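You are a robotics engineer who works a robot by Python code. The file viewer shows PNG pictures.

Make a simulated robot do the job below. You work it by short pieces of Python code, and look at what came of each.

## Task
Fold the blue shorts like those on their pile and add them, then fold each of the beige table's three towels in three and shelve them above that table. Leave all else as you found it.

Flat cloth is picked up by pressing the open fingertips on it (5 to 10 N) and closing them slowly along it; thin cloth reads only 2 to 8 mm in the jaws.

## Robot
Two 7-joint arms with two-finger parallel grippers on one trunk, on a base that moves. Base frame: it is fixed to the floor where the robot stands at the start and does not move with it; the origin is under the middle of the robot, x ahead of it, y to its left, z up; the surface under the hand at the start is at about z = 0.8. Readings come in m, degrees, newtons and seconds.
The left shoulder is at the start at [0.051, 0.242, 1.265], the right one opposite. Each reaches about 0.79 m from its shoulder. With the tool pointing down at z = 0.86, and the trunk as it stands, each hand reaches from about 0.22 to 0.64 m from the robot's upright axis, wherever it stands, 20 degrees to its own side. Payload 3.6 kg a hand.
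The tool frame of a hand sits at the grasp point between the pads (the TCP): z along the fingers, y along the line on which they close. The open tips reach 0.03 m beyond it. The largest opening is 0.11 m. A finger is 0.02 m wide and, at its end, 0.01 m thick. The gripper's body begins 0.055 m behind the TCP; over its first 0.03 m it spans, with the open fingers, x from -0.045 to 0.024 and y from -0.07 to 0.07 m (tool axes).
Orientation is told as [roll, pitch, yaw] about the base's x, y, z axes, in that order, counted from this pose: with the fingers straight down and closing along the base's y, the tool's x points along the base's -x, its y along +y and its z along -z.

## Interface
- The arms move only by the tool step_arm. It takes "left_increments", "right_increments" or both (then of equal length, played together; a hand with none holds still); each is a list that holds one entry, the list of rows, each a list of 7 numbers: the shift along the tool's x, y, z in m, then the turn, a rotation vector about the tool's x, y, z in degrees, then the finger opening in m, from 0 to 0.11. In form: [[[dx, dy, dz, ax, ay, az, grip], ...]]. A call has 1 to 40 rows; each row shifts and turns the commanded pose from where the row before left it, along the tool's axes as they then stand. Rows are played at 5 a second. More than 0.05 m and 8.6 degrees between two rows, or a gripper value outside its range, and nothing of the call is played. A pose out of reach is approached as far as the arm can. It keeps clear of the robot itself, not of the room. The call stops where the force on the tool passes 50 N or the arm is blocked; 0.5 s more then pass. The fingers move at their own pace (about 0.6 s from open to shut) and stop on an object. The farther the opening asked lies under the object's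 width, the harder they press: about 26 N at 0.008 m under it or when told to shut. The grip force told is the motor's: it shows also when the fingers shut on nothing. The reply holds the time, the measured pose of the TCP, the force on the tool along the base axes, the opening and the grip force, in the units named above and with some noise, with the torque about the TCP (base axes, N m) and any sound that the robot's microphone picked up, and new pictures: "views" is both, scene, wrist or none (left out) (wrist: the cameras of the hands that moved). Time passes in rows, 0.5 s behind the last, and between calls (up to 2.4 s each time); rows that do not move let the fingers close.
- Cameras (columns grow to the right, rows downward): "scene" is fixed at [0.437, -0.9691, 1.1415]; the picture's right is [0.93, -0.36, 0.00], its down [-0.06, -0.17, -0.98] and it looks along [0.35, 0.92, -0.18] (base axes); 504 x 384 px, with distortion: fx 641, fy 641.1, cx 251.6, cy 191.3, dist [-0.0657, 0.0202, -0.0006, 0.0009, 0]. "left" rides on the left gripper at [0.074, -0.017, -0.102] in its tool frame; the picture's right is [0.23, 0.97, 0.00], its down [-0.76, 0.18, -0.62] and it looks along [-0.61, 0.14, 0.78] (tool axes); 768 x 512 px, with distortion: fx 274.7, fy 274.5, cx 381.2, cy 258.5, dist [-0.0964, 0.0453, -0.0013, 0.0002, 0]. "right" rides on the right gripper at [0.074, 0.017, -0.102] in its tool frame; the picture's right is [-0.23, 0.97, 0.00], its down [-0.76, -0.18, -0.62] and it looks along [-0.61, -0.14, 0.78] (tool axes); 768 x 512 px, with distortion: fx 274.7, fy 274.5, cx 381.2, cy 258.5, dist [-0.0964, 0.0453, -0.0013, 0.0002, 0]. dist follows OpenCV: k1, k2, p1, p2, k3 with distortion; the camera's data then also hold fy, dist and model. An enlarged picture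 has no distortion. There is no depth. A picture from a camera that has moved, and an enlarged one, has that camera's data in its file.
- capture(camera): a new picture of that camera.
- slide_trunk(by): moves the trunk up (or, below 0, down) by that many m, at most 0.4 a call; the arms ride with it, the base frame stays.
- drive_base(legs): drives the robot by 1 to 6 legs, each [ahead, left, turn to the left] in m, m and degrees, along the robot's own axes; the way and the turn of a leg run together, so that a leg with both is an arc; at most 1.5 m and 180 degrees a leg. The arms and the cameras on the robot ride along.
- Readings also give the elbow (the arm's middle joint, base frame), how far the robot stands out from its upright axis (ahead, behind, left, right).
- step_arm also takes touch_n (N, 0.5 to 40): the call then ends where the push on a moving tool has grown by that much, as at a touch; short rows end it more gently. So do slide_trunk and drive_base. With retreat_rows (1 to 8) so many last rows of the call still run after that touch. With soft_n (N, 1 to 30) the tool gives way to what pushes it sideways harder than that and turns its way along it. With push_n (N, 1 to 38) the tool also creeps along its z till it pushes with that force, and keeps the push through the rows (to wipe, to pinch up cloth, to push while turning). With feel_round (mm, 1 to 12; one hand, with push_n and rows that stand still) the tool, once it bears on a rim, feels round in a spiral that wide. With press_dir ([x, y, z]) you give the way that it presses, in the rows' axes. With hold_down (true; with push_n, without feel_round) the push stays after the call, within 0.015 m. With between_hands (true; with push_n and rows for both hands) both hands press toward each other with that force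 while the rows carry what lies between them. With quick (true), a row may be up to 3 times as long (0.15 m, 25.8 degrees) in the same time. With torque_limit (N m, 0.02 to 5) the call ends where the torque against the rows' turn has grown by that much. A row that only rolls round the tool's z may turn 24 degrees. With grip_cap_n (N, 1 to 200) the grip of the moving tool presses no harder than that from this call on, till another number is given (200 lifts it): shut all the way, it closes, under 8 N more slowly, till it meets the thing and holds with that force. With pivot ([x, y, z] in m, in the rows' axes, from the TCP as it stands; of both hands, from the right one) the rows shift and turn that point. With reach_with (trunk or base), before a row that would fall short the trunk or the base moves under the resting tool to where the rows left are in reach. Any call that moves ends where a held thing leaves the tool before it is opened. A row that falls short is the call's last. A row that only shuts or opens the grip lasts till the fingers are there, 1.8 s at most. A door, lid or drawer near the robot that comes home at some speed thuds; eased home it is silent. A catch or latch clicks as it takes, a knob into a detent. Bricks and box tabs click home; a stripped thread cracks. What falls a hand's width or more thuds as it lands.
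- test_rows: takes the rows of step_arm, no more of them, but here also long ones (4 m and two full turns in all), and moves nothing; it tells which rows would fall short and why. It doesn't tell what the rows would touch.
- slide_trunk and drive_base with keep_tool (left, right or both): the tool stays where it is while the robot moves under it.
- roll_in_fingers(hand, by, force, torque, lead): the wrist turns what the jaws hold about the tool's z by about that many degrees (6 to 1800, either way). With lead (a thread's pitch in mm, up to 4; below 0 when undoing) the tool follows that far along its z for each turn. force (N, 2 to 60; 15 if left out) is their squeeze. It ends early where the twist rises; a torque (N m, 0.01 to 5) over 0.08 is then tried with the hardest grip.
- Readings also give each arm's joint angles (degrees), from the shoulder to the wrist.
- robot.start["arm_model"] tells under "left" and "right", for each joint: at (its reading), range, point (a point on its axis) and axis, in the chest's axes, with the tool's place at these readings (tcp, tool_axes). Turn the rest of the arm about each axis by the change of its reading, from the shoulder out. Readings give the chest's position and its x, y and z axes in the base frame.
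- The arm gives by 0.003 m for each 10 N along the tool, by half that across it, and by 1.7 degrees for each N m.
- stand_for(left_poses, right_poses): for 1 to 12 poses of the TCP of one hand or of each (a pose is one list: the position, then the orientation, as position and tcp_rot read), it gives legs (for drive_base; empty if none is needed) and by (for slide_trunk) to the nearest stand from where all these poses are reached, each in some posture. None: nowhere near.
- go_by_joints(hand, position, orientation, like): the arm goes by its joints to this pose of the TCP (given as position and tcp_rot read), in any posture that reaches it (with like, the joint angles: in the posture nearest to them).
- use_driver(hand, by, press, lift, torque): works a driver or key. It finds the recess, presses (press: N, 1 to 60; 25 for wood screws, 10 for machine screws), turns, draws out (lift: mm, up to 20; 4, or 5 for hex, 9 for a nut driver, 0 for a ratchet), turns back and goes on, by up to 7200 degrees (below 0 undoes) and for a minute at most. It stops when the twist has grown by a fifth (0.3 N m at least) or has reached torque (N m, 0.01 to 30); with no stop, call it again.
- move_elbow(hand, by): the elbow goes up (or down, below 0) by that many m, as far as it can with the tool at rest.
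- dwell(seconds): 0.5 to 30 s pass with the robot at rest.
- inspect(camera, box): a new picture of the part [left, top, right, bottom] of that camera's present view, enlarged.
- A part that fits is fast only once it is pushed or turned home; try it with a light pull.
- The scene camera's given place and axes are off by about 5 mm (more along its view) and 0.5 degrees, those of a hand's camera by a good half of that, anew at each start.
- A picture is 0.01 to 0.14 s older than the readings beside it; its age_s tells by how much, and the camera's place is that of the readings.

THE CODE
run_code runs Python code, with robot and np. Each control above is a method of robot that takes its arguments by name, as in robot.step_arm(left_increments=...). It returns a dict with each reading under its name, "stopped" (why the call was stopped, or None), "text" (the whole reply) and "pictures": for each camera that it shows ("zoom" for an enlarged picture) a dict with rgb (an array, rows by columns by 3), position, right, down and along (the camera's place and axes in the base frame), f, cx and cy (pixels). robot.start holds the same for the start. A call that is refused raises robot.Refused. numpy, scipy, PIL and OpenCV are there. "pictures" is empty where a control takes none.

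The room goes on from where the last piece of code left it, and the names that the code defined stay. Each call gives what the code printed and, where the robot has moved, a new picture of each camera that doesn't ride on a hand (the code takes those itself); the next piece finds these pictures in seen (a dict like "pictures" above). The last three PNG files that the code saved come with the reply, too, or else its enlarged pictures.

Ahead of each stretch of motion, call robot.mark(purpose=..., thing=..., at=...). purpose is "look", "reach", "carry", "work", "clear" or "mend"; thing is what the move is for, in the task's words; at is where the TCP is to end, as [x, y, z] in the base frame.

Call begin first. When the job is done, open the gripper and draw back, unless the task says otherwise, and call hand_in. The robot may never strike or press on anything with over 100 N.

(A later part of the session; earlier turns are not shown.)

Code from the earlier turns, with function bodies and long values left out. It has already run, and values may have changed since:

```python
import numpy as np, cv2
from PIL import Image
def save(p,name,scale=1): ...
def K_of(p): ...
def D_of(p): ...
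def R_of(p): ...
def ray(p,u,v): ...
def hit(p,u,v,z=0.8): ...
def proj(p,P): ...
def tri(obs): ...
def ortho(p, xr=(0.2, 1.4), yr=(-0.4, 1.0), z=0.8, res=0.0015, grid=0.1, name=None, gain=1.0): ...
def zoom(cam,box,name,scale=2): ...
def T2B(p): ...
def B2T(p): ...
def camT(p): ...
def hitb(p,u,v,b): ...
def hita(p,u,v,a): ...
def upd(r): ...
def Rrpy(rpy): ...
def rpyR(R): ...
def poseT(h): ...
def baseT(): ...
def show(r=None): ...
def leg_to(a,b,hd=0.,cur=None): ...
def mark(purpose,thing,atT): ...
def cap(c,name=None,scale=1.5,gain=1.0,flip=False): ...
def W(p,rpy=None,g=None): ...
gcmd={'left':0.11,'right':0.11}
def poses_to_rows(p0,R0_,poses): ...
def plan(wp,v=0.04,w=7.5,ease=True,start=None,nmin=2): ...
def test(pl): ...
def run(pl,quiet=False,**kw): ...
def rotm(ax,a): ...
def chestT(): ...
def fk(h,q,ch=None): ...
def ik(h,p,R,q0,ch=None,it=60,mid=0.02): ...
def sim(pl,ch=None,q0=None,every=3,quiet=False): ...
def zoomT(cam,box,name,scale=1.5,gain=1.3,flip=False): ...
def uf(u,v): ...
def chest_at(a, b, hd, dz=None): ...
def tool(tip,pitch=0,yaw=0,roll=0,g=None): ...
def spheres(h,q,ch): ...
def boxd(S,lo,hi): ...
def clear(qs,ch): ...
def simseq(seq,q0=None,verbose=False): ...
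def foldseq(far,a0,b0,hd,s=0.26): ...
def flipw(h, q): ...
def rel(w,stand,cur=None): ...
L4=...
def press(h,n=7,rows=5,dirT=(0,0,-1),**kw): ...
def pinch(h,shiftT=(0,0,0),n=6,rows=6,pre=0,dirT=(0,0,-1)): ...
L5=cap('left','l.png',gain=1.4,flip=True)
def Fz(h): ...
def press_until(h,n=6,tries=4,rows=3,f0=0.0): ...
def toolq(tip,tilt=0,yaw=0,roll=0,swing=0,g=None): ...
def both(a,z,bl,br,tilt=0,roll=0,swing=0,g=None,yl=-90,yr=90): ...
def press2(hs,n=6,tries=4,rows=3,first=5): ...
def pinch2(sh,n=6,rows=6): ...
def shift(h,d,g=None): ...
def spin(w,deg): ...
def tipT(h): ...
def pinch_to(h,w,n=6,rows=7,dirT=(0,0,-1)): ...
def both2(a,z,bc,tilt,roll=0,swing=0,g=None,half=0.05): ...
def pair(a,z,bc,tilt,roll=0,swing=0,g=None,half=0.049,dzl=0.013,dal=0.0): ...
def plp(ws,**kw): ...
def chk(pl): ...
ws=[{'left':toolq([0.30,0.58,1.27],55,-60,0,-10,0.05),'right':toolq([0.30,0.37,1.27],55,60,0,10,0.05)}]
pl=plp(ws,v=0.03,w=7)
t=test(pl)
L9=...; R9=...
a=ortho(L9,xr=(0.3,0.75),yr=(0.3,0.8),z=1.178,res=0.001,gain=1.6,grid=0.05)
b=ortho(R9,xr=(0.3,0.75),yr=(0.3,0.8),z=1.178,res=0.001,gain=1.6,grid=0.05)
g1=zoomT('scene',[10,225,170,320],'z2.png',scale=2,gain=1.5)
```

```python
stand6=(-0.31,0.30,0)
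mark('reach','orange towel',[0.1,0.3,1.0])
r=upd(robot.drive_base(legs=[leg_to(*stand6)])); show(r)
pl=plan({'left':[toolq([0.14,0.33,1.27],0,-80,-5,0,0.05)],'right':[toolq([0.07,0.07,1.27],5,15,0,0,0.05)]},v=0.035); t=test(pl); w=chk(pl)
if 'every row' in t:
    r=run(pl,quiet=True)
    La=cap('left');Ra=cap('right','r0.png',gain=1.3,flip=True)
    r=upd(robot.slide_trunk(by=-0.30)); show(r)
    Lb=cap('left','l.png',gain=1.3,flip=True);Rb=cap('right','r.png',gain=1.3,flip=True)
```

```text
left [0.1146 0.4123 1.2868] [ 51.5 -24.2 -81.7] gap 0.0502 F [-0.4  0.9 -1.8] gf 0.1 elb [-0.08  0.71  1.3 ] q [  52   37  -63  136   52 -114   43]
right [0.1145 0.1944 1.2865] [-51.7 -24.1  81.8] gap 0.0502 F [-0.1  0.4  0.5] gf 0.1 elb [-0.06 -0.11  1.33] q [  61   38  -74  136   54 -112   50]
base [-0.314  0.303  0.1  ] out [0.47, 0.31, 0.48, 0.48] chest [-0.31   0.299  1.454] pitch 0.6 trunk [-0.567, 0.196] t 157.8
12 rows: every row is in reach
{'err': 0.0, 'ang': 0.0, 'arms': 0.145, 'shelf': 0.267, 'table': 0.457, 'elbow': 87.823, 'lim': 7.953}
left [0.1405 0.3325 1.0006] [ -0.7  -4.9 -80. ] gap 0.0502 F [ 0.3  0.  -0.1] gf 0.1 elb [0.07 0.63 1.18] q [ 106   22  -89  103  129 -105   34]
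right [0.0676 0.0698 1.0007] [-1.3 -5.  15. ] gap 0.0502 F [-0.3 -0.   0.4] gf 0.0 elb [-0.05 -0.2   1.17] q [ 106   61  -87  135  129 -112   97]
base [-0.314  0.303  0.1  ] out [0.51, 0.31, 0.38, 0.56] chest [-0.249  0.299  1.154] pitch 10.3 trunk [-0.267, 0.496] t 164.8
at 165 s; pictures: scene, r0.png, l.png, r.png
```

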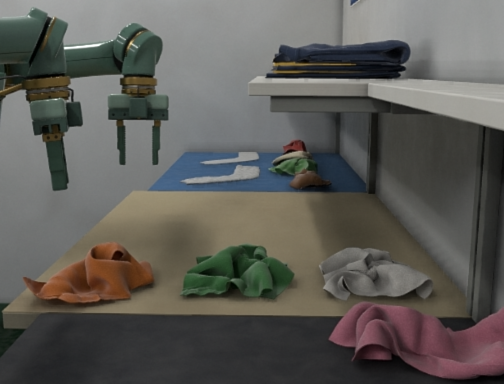

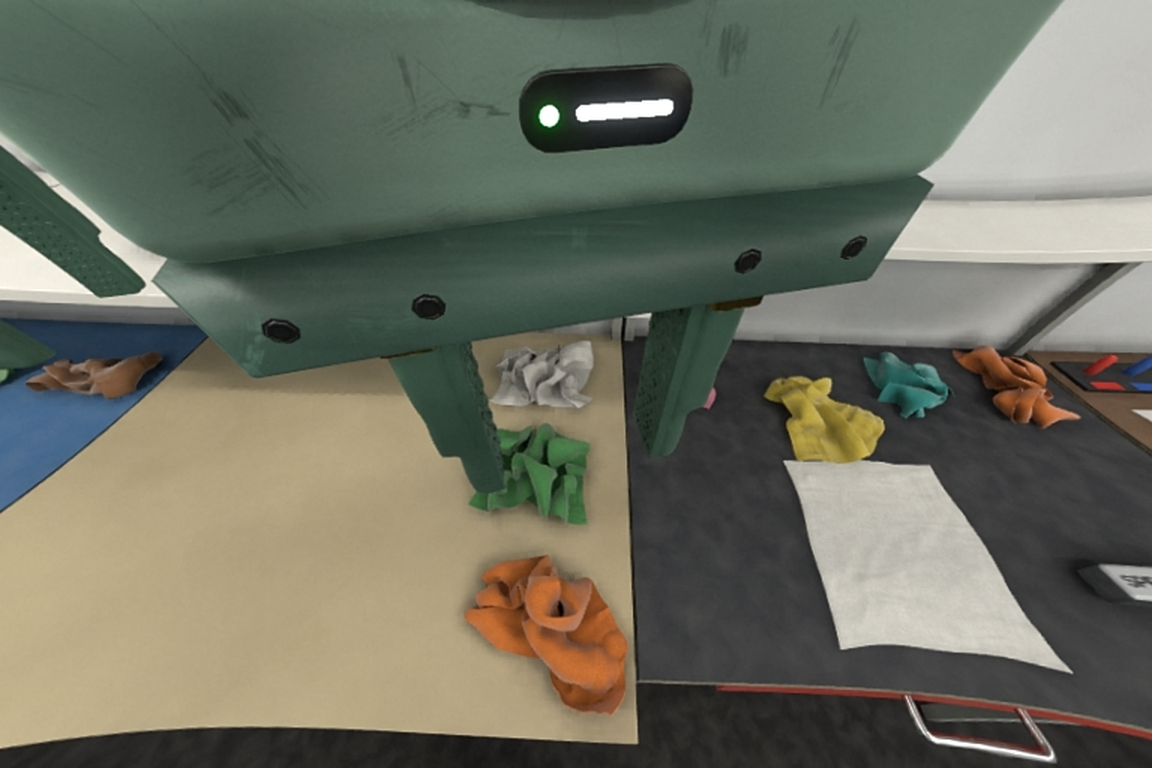

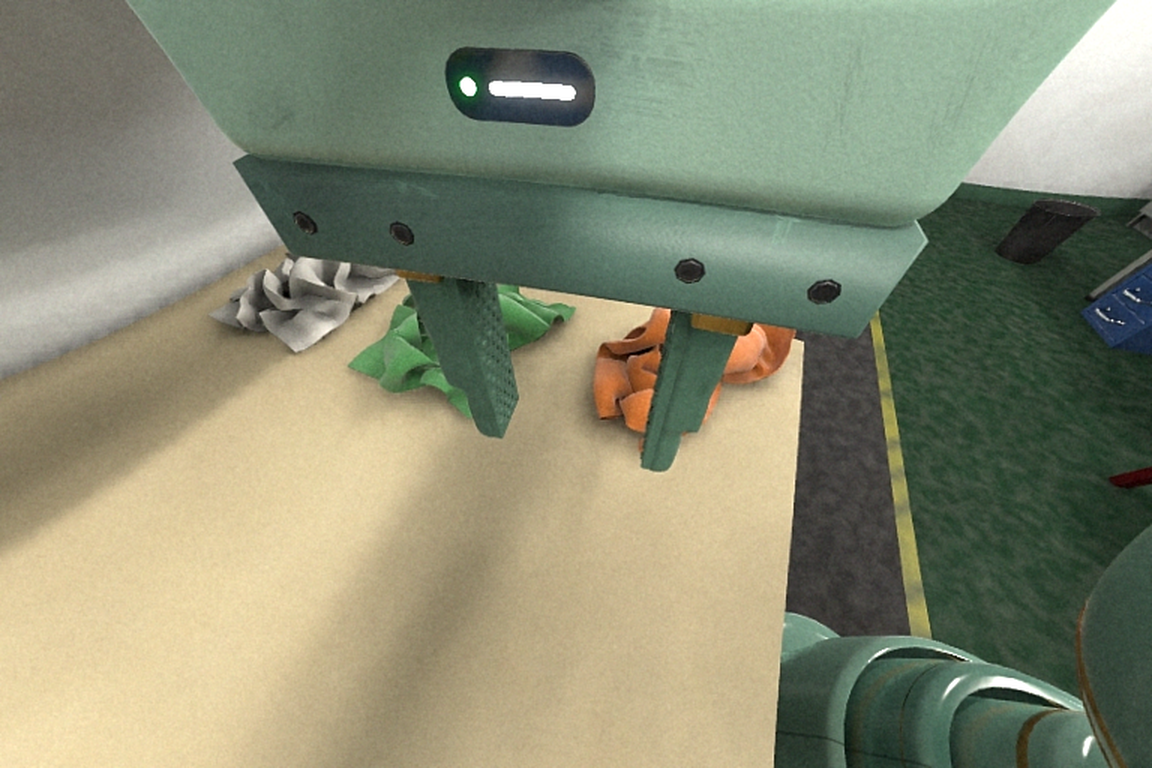

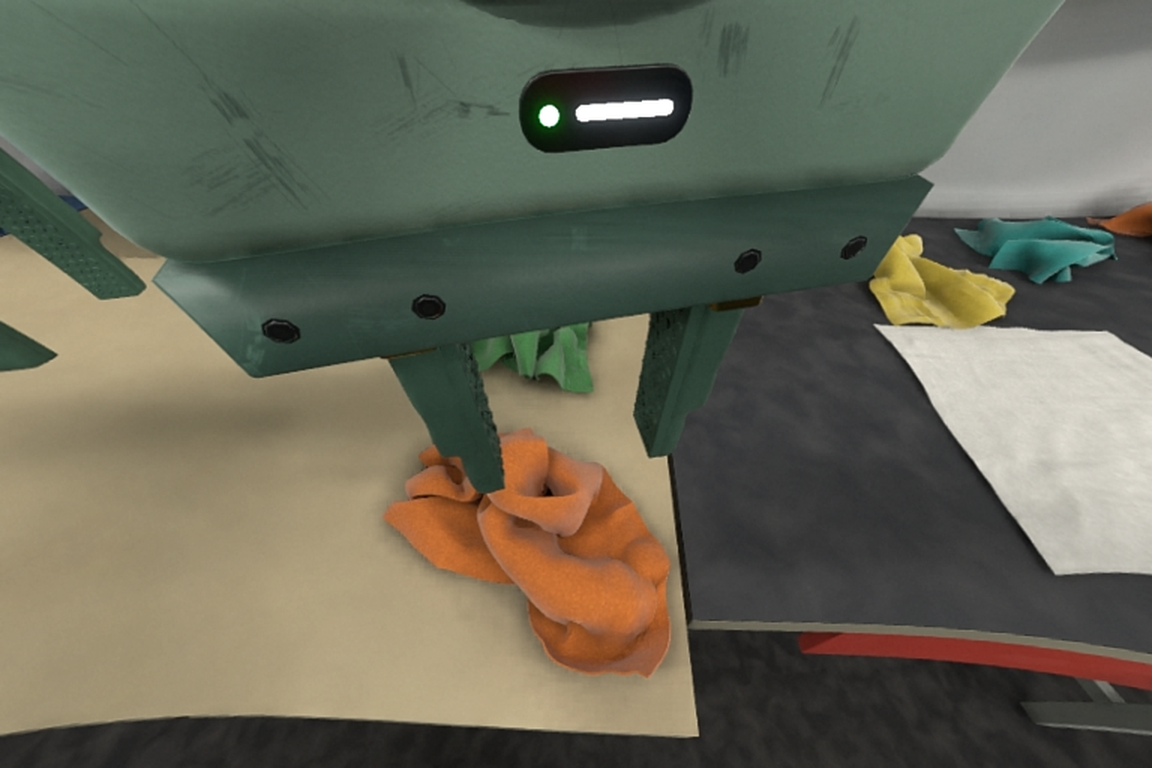

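```python
zo1=zoomT('right',[300,50,530,235],'z1.png',flip=True,gain=1.4)
zo2=zoomT('left',[220,190,400,320],'z2.png',flip=True,gain=1.4)
def crop(p,box,name,sc=4,gain=1.3,flip=True):
    im=Image.fromarray(np.clip(np.asarray(p['rgb'])*gain,0,255).astype(np.uint8)).crop(box); im=im.resize((im.width*sc,im.height*sc),Image.LANCZOS)
    if flip: im=im.rotate(180)
    if name: im.save(name)
    return im
a=crop(L5,(0,100,230,330),None,3);b=crop(L4,(0,0,260,230),None,3)
c=Image.new('RGB',(a.width+b.width,a.height));c.paste(a,(0,0));c.paste(b,(a.width,0));c.save('z3.png')
```

```text
at 165 s; pictures: z1.png, z2.png, z3.png
```

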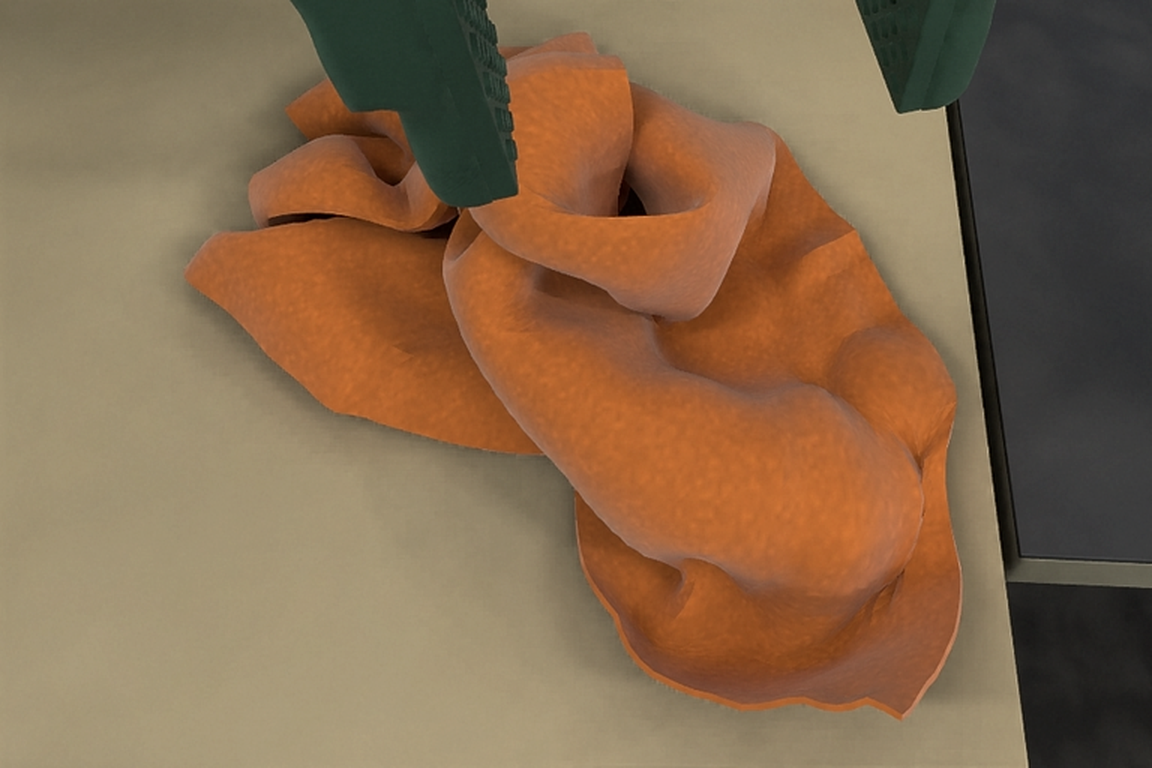

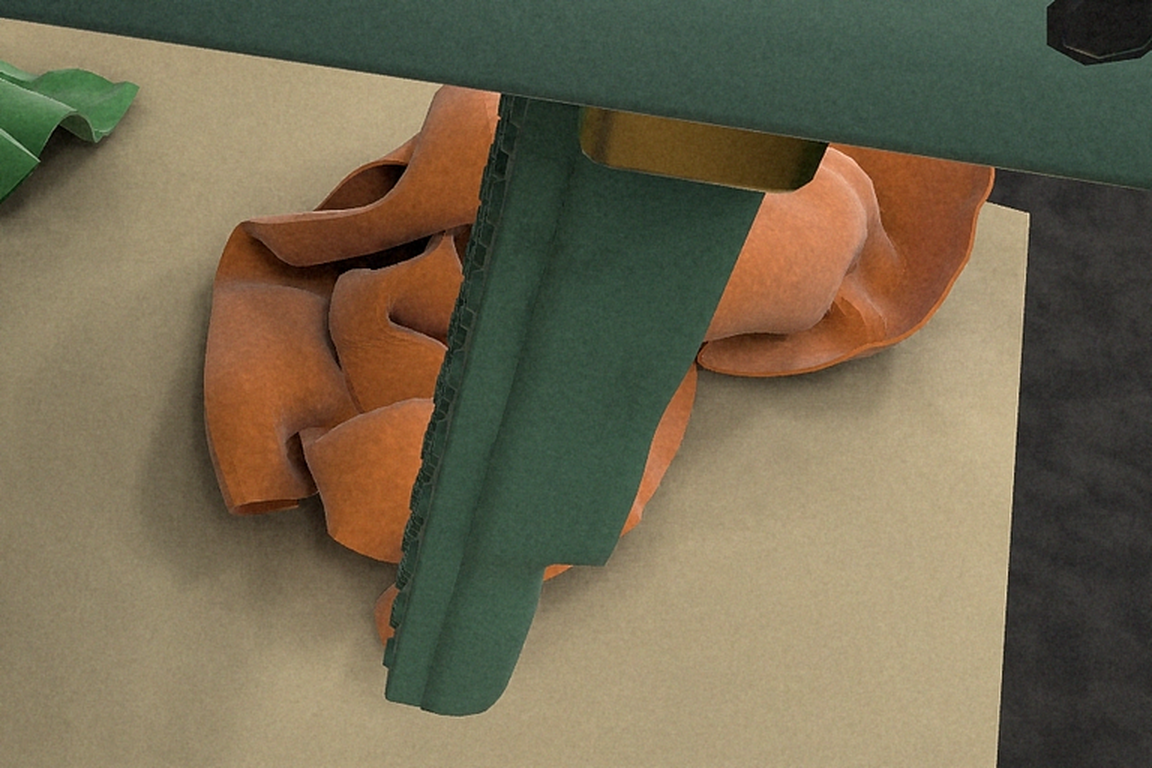

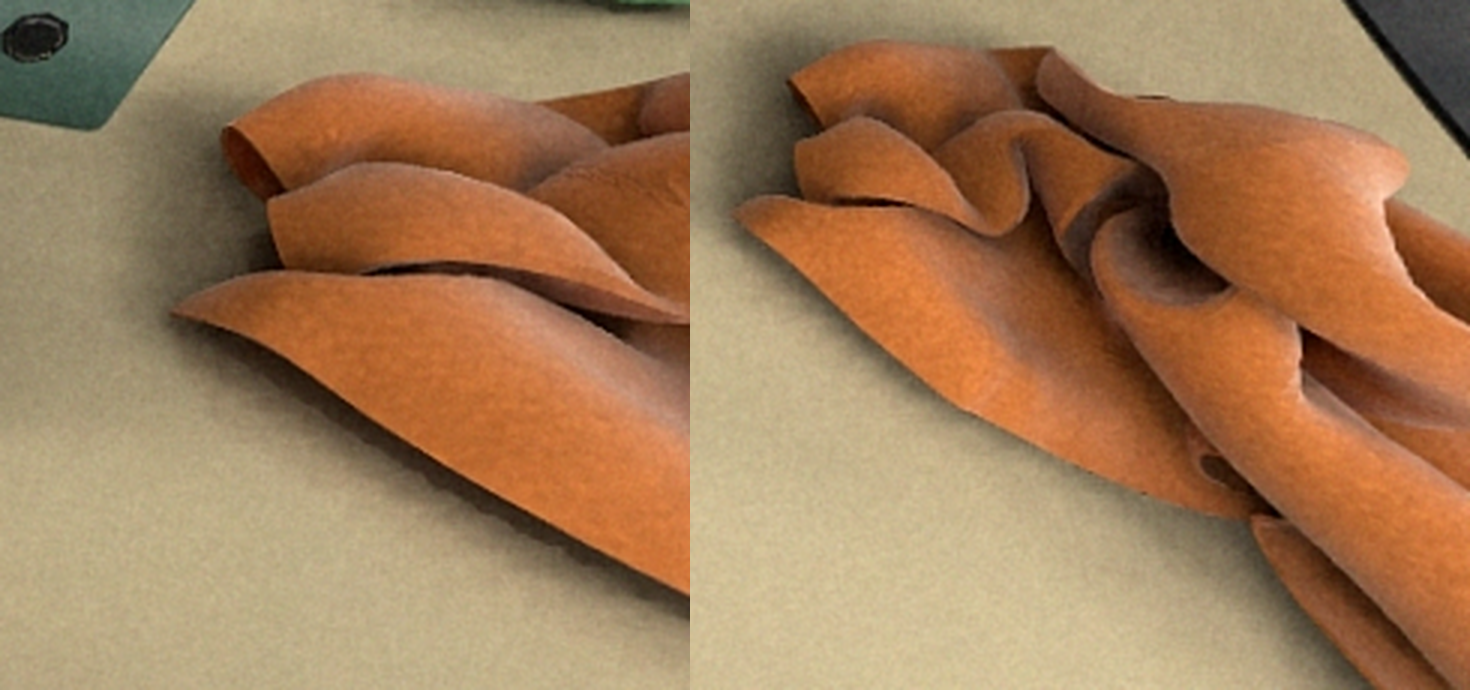

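```python
def zf(p,u,v,sc=1.5):  # from flipped, scaled zoom picture
    H,Wd=p['rgb'].shape[:2]; return (Wd-u/sc-0.5,H-v/sc-0.5)
print('C1',tri([(zo1,*zf(zo1,903,716)),(g1,83/2,411/2)]), tri([(zo1,*zf(zo1,903,716)),(Ra,*uf(613,713))]))
print('C2',tri([(zo1,*zf(zo1,186,277)),(L5,*uf(872,425))]),tri([(zo1,*zf(zo1,186,277)),(L4,*uf(783,530))]),tri([(zo1,*zf(zo1,186,277)),(Ra,*uf(465,615))]))
print('edge kink',tri([(zo1,*zf(zo1,332,412)),(Ra,*uf(495,647))]),[np.round(hit(zo1,*zf(zo1,u,v),0.808),3) for u,v in[(332,412),(540,455),(577,520),(650,678)]])
print('front edge',tri([(zo1,*zf(zo1,650,678)),(zo2,*zf(zo2,900,343))]))
ortho(zo1,xr=(-0.03,0.23),yr=(-0.02,0.28),z=0.815,res=0.0003,gain=1.4,grid=0.02,name='o.png')
```

```text
C1 (array([0.01553816, 0.03187988, 0.84071221]), [np.float64(0.0004346547413318242), np.float64(0.00043465474133183677)]) (array([0.02025457, 0.02714328, 0.80542506]), [np.float64(0.00012697223757589395), np.float64(0.00012697223757588566)])
C2 (array([0.12546177, 0.22768703, 0.79702635]), [np.float64(0.007439848364919096), np.float64(0.007439848364919132)]) (array([0.1226662 , 0.22241528, 0.80244146]), [np.float64(0.006817087418659371), np.float64(0.006817087418659404)]) (array([0.11552898, 0.2191766 , 0.80429499]), [np.float64(0.0014857800852155674), np.float64(0.0014857800852156543)])
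edge kink (array([0.0853547 , 0.17602571, 0.7852447 ]), [np.float64(0.00058638779998284), np.float64(0.0005863877999828145)]) [array([0.078, 0.168, 0.808]), array([0.07 , 0.113, 0.808]), array([0.056, 0.102, 0.808]), array([0.025, 0.083, 0.808])]
front edge (array([0.03019593, 0.08021204, 0.81456585]), [np.float64(0.0063077559574506205), np.float64(0.006307755957450588)])
at 165 s; pictures: o.png
```

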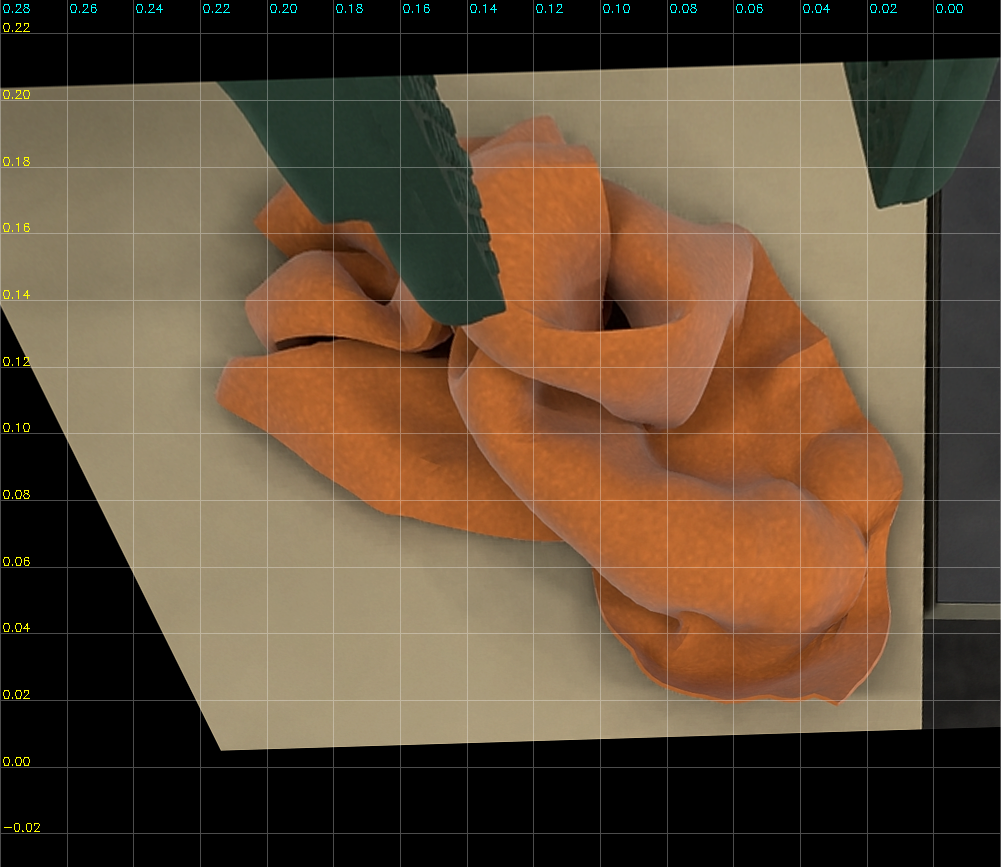

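```python
mark('reach','orange towel',[0.115,0.2,0.835])
wl=[toolq([0.12,0.215,0.88],0,-125,0,0,0.033)]
wr=[toolq([0.005,0.043,0.875],30,88,0,0,0.028)]
pl=plan({'left':wl,'right':wr},v=0.03); t=test(pl); w=chk(pl)
test(plan({'left':wl+[toolq([0.115,0.196,0.803],0,-125)],'right':wr+[toolq([0.031,0.043,0.819],30,88)]}))
if 'every row' in t and w['arms']>0.015:
    r=run(pl)
    Lc=cap('left','l.png',gain=1.3,flip=True);Rc=cap('right','r.png',gain=1.3,flip=True)
    z=zoomT('scene',[0,190,170,320],'z1.png',scale=2,gain=1.5)
```

```text
13 rows: right hand would fall short: row 4, 5, 6, 7, 8, 9, 10, 11, 12, 13 (row 4: joint 4 at its end (1 is at the shoulder); short by 0.004 m and 2.0 degrees; the last pose is in reach with the trunk moved by 0.1 m; with reach_with the robot looks for a place from which the rows are in reach)
{'err': 0.087, 'ang': 7.151, 'arms': 0.113, 'shelf': 0.144, 'table': 0.084, 'elbow': 85.212, 'lim': 2.0}
15 rows: right hand would fall short: row 3, 4, 5, 6, 7, 8, 9, 10, 11, 12 (row 3: joint 4 at its end (1 is at the shoulder); short by 0.009 m and 3.0 degrees; the last pose is in reach with the trunk moved by 0.05 m; with reach_with the robot looks for a place from which the rows are in reach)
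at 165 s; pictures: scene
```

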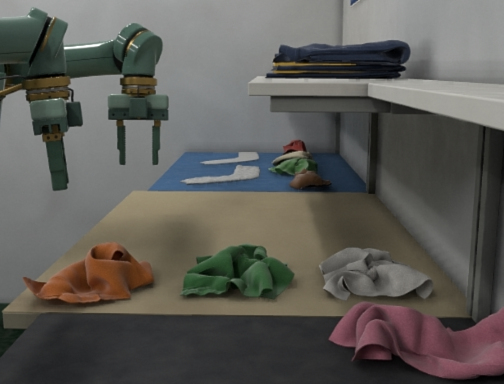

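```python
wr=[toolq([0.008,0.043,0.872],12,88,10,0,0.03)]
pl=plan({'left':wl,'right':wr},v=0.03); t=test(pl); w=chk(pl)
test(plan({'left':wl+[toolq([0.115,0.196,0.803],0,-125)],'right':wr+[toolq([0.028,0.043,0.819],18,88,10)]}))
if 'every row' in t and w['arms']>0.015:
    r=run(pl)
    Lc=cap('left','l.png',gain=1.3,flip=True);Rc=cap('right','r.png',gain=1.3,flip=True)
    z=zoomT('scene',[0,190,170,320],'z1.png',scale=2,gain=1.5)
```

```text
12 rows: right hand would fall short: row 6, 7, 8, 9, 10, 11 (row 6: joint 4 at its end (1 is at the shoulder); short by 0.013 m and 7.0 degrees; the last pose is in reach with the trunk moved by 0.05 m; with reach_with the robot looks for a place from which the rows are in reach)
{'err': 0.031, 'ang': 3.491, 'arms': 0.136, 'shelf': 0.145, 'table': 0.132, 'elbow': 85.212, 'lim': 2.0}
14 rows: right hand would fall short: row 4, 5, 6, 7, 8, 9, 10, 11, 12 (row 4: joint 4 at its end (1 is at the shoulder); short by 0.014 m and 7.0 degrees; the last pose is in reach with the trunk moved by 0.05 m; with reach_with the robot looks for a place from which the rows are in reach)
at 165 s; pictures: scene
```

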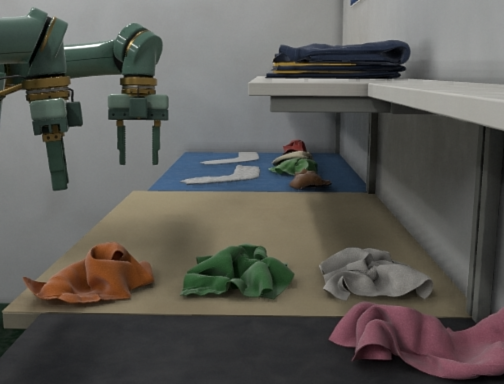

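```python
stand7=(-0.375,0.315,0)
wl=[toolq([0.12,0.215,0.88],0,-125,-5,0,0.033)]
wr=[toolq([0.008,0.043,0.872],18,88,5,0,0.03)]
t=test(plan({'left':[rel(w,stand7) for w in wl+[toolq([0.115,0.196,0.803],0,-125)]],'right':[rel(w,stand7) for w in wr+[toolq([0.028,0.043,0.819],22,88,5)]]}))
if 'every row' in t or True:
    r=upd(robot.drive_base(legs=[leg_to(*stand7)]))
    pl=plan({'left':wl,'right':wr},v=0.03); t=test(pl); w=chk(pl)
    if 'every row' in t and w['arms']>0.015:
        r=run(pl)
        Lc=cap('left','l.png',gain=1.3,flip=True);Rc=cap('right','r.png',gain=1.3,flip=True)
        z=zoomT('scene',[0,190,170,320],'z1.png',scale=2,gain=1.5)
```

```text
14 rows: every row is in reach
12 rows: every row is in reach
{'err': 0.006, 'ang': 0.636, 'arms': 0.143, 'shelf': 0.187, 'table': 0.14, 'elbow': 71.057, 'lim': 2.0}
left [0.1203 0.2165 0.9091] [   2.7   -4.2 -125. ] gap 0.0344 F [0.3 0.  0. ] gf 0.1 elb [0.01 0.5  1.09] q [  89   -4  -84   71  112 -106  -17]
right [-2.000e-04  4.020e-02  8.999e-01] [-17.8  -5.4  87.9] gap 0.0292 F [-0.1 -0.   0.3] gf 0.0 elb [-0.2  -0.23  1.11] q [ 76  77 -82 144  84 -88   9]
base [-0.371  0.313  0.2  ] out [0.55, 0.31, 0.3, 0.6] chest [-0.308  0.31   1.154] pitch 10.3 trunk [-0.267, 0.496] t 169.0
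  > left joints allow a turn about the tool's z of: [160.0, -220.0]
  > right joints allow a turn about the tool's z of: [160.0, -180.0]
at 169 s; pictures: scene, l.png, r.png, z1.png
```

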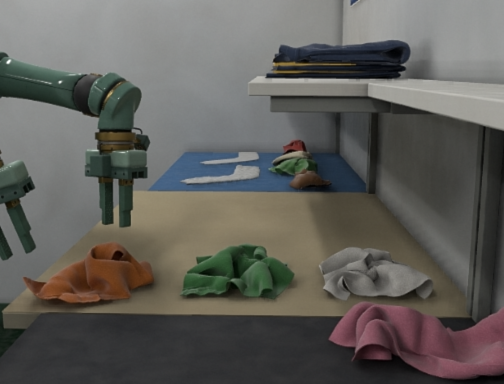

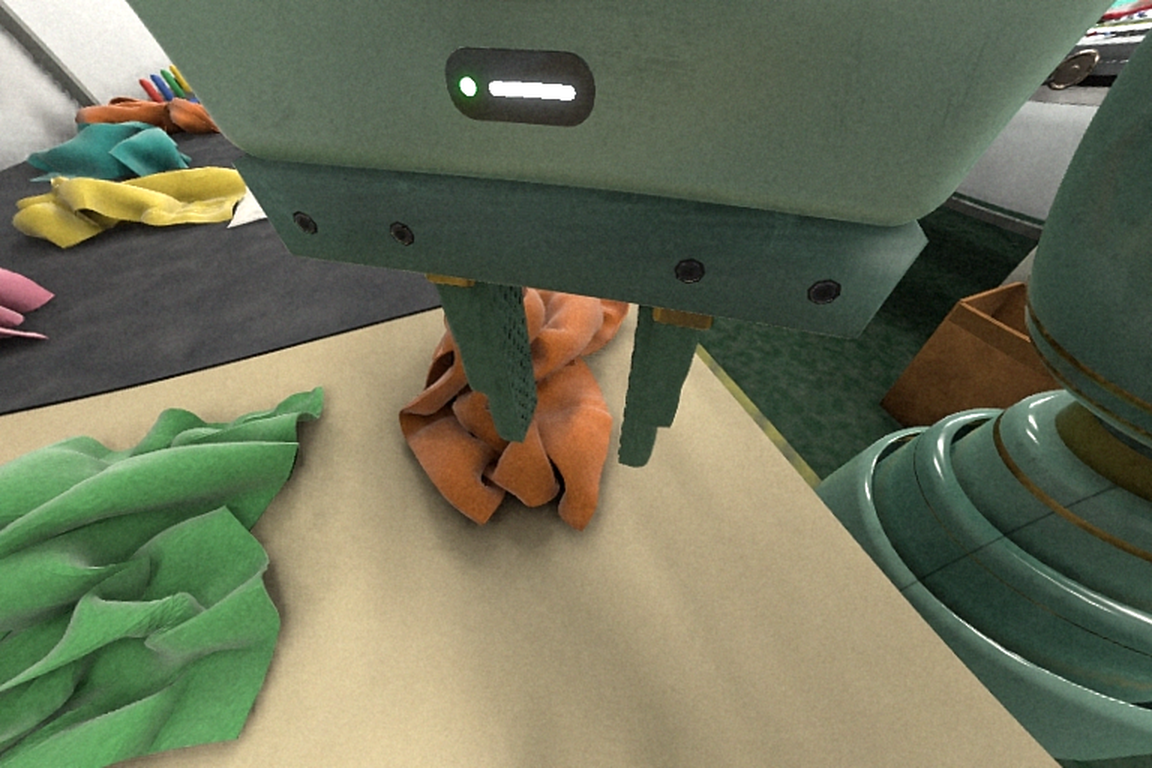

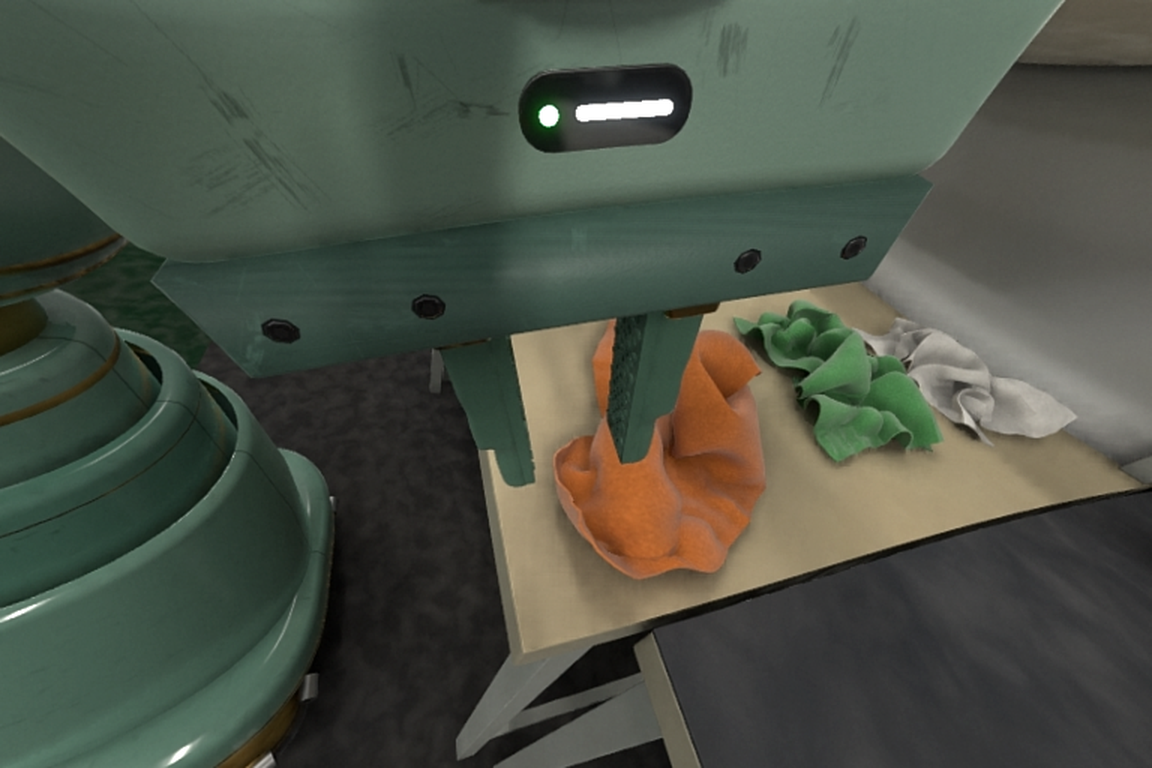

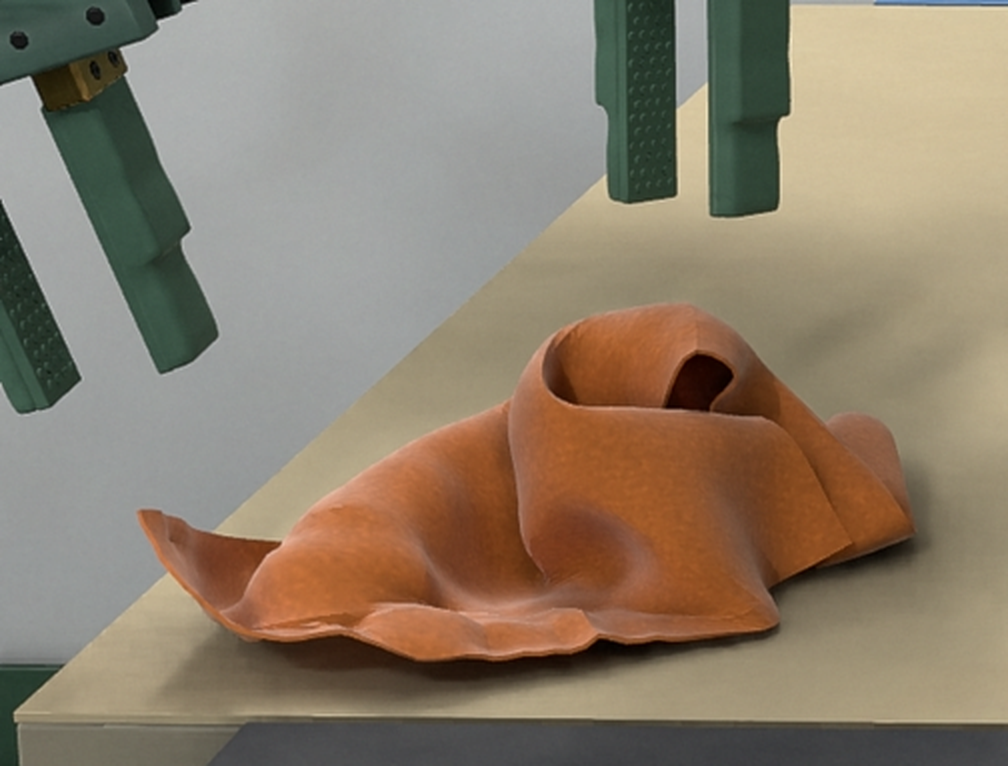

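```python
print('C2',tri([(Lc,*uf(583,531)),(L5,*uf(872,425))]),tri([(Lc,*uf(583,531)),(L4,*uf(783,530))]))
print('C2 edge',[np.round(hit(Lc,*uf(u,v),0.806),3) for u,v in[(583,531),(596,505),(602,475),(612,425)]],'crease',[np.round(hit(Lc,*uf(u,v),0.812),3) for u,v in[(559,505),(560,480),(545,450)]])
print('C1',tri([(Rc,*uf(578,513)),(z,138/2,511/2)]),tri([(Rc,*uf(578,513)),(zo1,*zf(zo1,903,716))]))
p,R=poseT('right'); print(proj(z,[p+R@[0,0.02,0.03],p+R@[0,-0.02,0.03]])*2)
zc=zoomT('left',[330,130,480,230],'z2.png',flip=True,gain=1.4)
```

```text
C2 (array([0.12549267, 0.22540594, 0.80857483]), [np.float64(0.008414496813865661), np.float64(0.008414496813865625)]) (array([0.12403255, 0.22384286, 0.81760665]), [np.float64(0.003252722520969666), np.float64(0.0032527225209696533)])
C2 edge [array([0.122, 0.216, 0.806]), array([0.111, 0.205, 0.806]), array([0.101, 0.19 , 0.806]), array([0.082, 0.162, 0.806])] crease [array([0.129, 0.201, 0.812]), array([0.124, 0.188, 0.812]), array([0.125, 0.167, 0.812])]
C1 (array([0.01507194, 0.03062507, 0.84069721]), [np.float64(0.0003618891173502252), np.float64(0.00036188911735023023)]) (array([0.01616949, 0.03172161, 0.83781167]), [np.float64(0.00014846935112475916), np.float64(0.00014846935112475558)])
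[[ 53.92715313 403.505894  ]
 [193.24388525 361.70709489]]
at 169 s; pictures: z2.png
```

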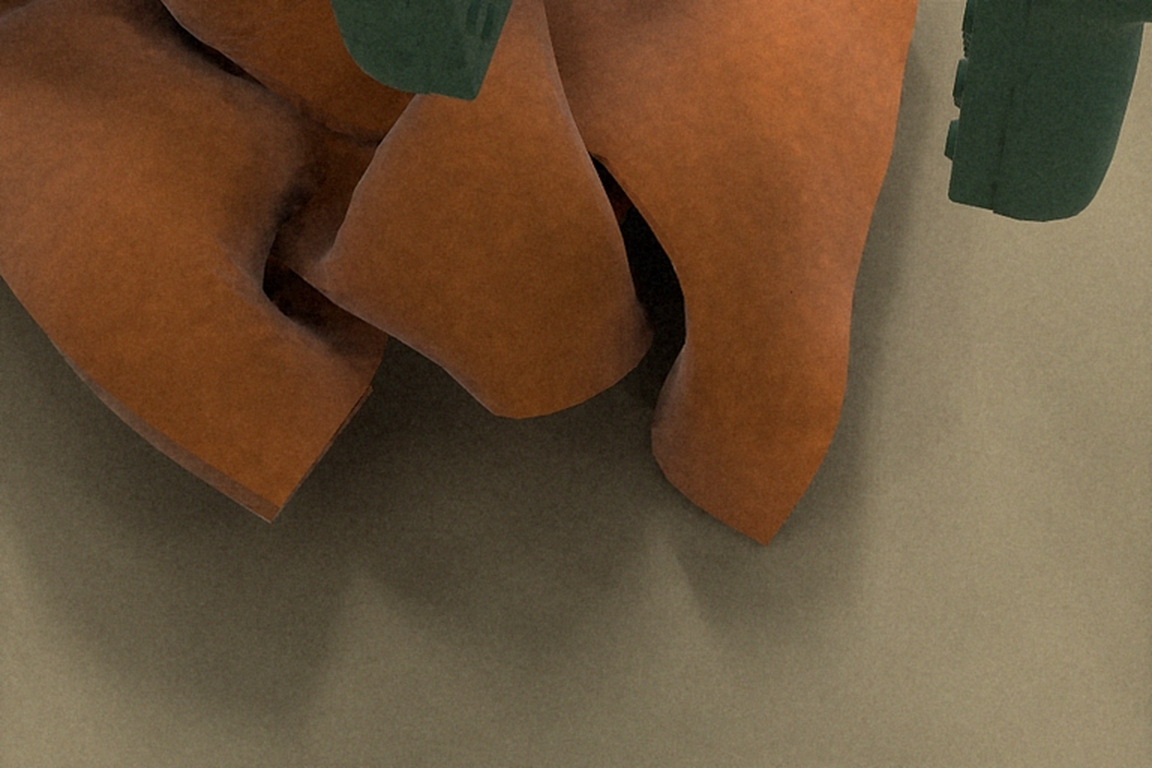

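```python
wl=[toolq([0.117,0.207,0.845],0,-125,-3,0,0.033),toolq([0.117,0.206,0.805],0,-125,0,0,0.033)]
wr=[toolq([0.016,0.042,0.843],19,88,5,0,0.03),toolq([0.029,0.042,0.818],20,88,5,0,0.03)]
pl=plan({'left':wl,'right':wr},v=0.02); t=test(pl)
if 'every row' in t:
    r=run(pl)
    Lc=cap('left','l0.png',gain=1.3,flip=True)
    def close(hs,rows=4):
        kw={h+'_increments':[[[0,0,0,0,0,0,float(gcmd[h]*(1-(i+1)/rows))] for i in range(rows)]] for h in hs}
        r=upd(robot.step_arm(**kw))
        for h in hs: gcmd[h]=0.0
        return r
    mark('work','orange towel',[0.117,0.206,0.835])
    r=close(['left','right'],3); show(r)
    Lc=cap('left','l.png',gain=1.3,flip=True);Rc=cap('right','r.png',gain=1.3,flip=True)
```

```text
6 rows: every row is in reach
left [0.1176 0.2069 0.8357] [   0.4    0.  -125.1] gap 0.0344 F [ 0.4 -0.   1.2] gf 0.5 elb [-0.    0.47  1.06] q [  82  -10  -88   61  104 -103  -22]
right [0.019  0.0402 0.8456] [-19.8  -5.8  88.4] gap 0.0292 F [-0.6 -0.3  0.4] gf 0.1 elb [-0.19 -0.22  1.09] q [ 68  73 -85 136  70 -79   6]
base [-0.371  0.313  0.2  ] out [0.55, 0.31, 0.3, 0.6] chest [-0.309  0.31   1.154] pitch 10.3 trunk [-0.267, 0.496] t 170.6
  > left joints allow a turn about the tool's z of: [150.0, -200.0]
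  > right joints allow a turn about the tool's z of: [170.0, -180.0]
left [0.1175 0.2064 0.836 ] [   0.4    0.  -125.2] gap 0.0041 F [0.2 0.2 0.8] gf 26.6 elb [-0.    0.47  1.06] q [  82  -10  -88   61  104 -103  -22]
right [0.0189 0.0396 0.8455] [-19.7  -5.8  88.4] gap 0.002 F [-0.2  0.   0.6] gf 25.8 elb [-0.19 -0.22  1.09] q [ 68  73 -85 136  70 -79   6]
base [-0.371  0.313  0.2  ] out [0.55, 0.31, 0.3, 0.6] chest [-0.309  0.31   1.154] pitch 10.3 trunk [-0.267, 0.496] t 177.0
  > left joints allow a turn about the tool's z of: [150.0, -200.0]
  > right joints allow a turn about the tool's z of: [170.0, -180.0]
at 177 s; pictures: scene, l0.png, l.png, r.png
```

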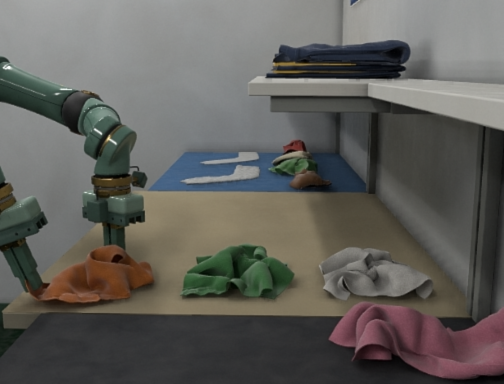

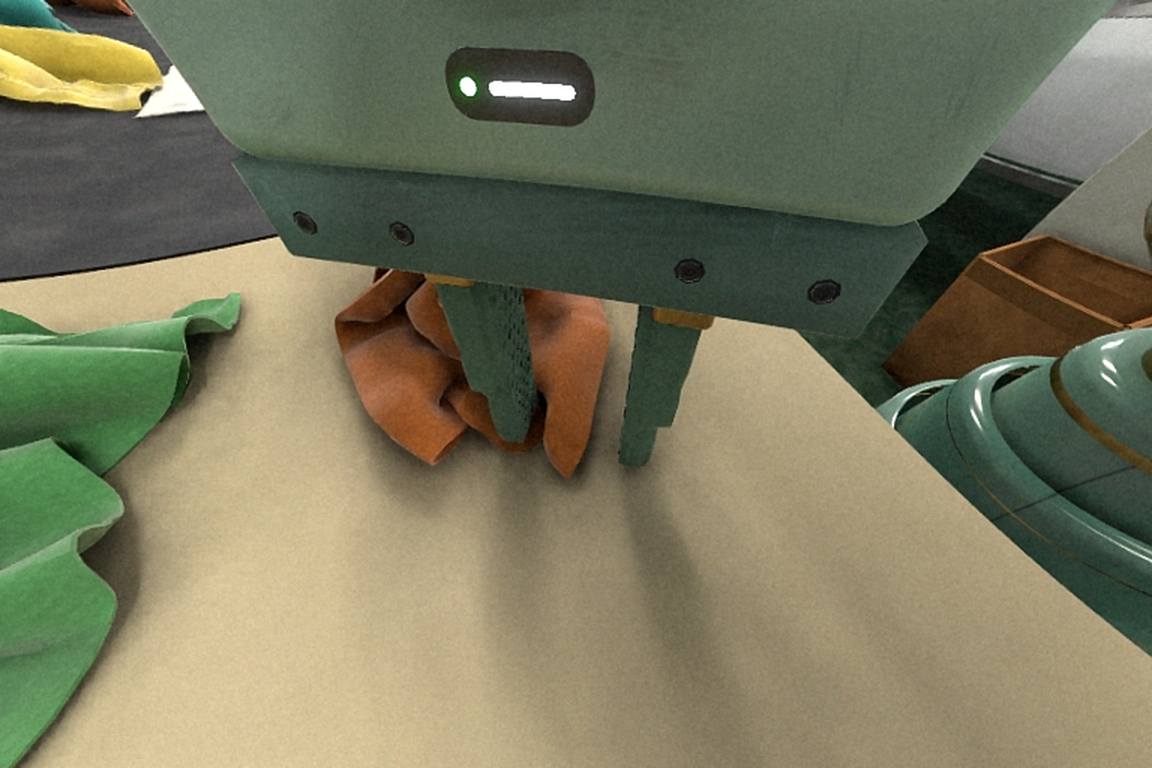

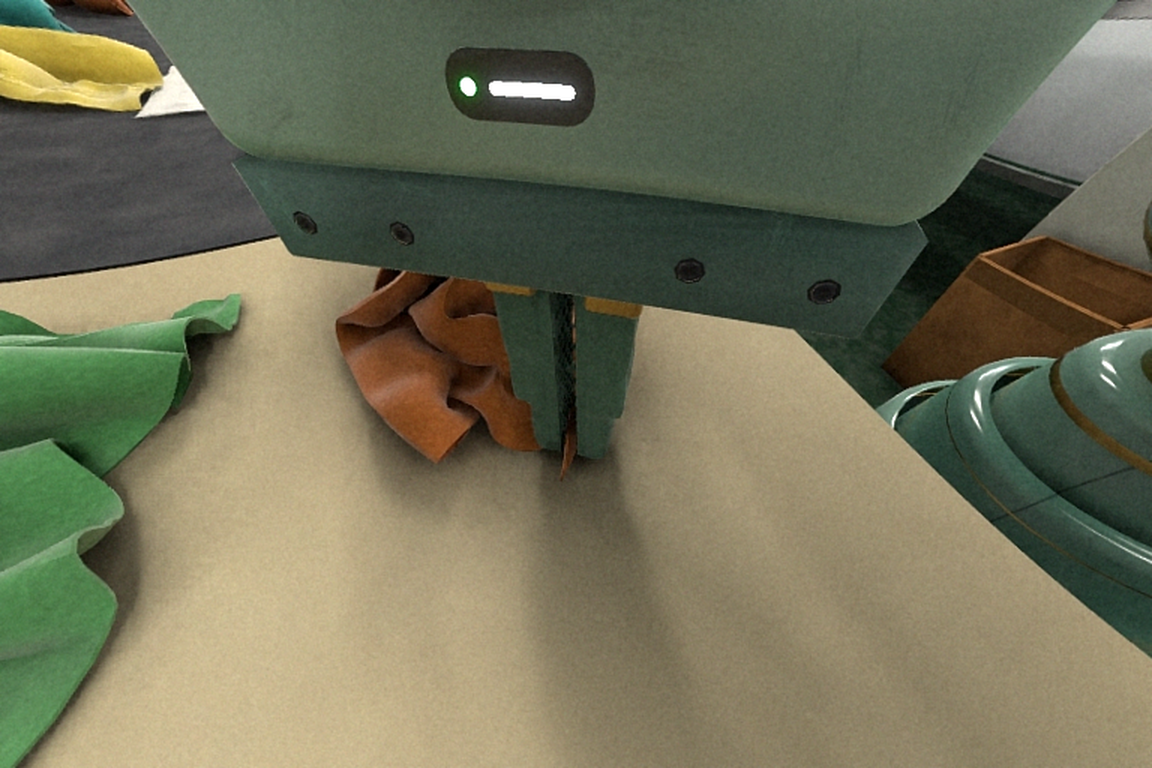

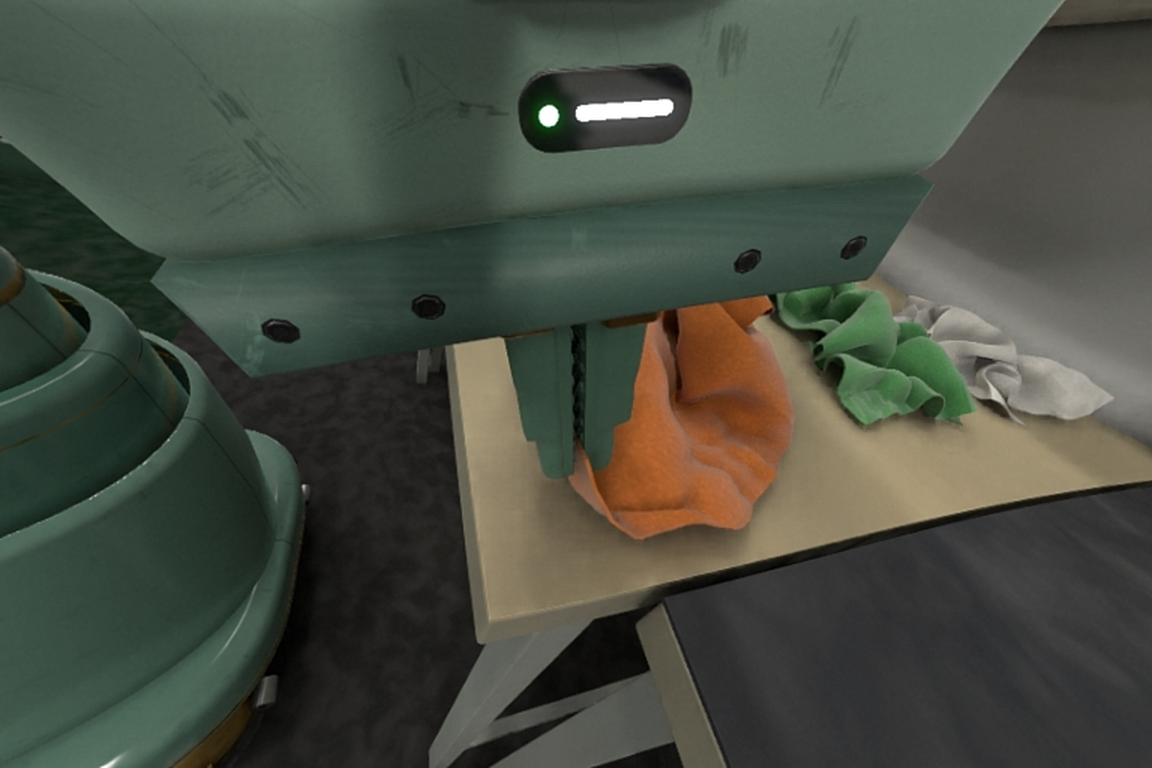

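```python
mark('work','orange towel',[0.08,0.44,1.2])
wl=[toolq([0.09,0.27,0.90],4,-108,0),toolq([0.075,0.38,1.04],10,-92,0),toolq([0.08,0.435,1.17],20,-90,0)]
wr=[toolq([0.05,0.065,0.90],15,88,3),toolq([0.07,0.15,1.04],14,90,0),toolq([0.08,0.195,1.17],20,90,0)]
pl=plan({'left':wl,'right':wr},v=0.03); t=test(pl); w=chk(pl)
if 'every row' in t:
    r=run(pl)
    Lc=cap('left','l.png',gain=1.3,flip=True);Rc=cap('right','r.png',gain=1.3,flip=True)
```

```text
17 rows: every row is in reach
{'err': 0.0, 'ang': 0.001, 'arms': 0.122, 'shelf': 0.206, 'table': 0.091, 'elbow': 65.231, 'lim': 7.583}
left [0.0701 0.435  1.198 ] [ 20.    0.3 -89.8] gap 0.004 F [ 0.1  0.5 -0.8] gf 25.9 elb [-0.06  0.71  1.3 ] q [ 134   34  -85  111  146 -121   29]
right [0.0691 0.1942 1.1998] [-20.2  -0.2  89.9] gap 0.002 F [-0.2  0.1  0.4] gf 26.0 elb [-0.05 -0.08  1.29] q [ 131   33  -81  110  147 -125   33]
base [-0.371  0.313  0.2  ] out [0.48, 0.31, 0.46, 0.45] chest [-0.308  0.311  1.154] pitch 10.3 trunk [-0.267, 0.496] t 181.0
  > left joints allow a turn about the tool's z of: [230.0, -170.0]
  > right joints allow a turn about the tool's z of: [170.0, -230.0]
at 182 s; pictures: scene, l.png, r.png
```

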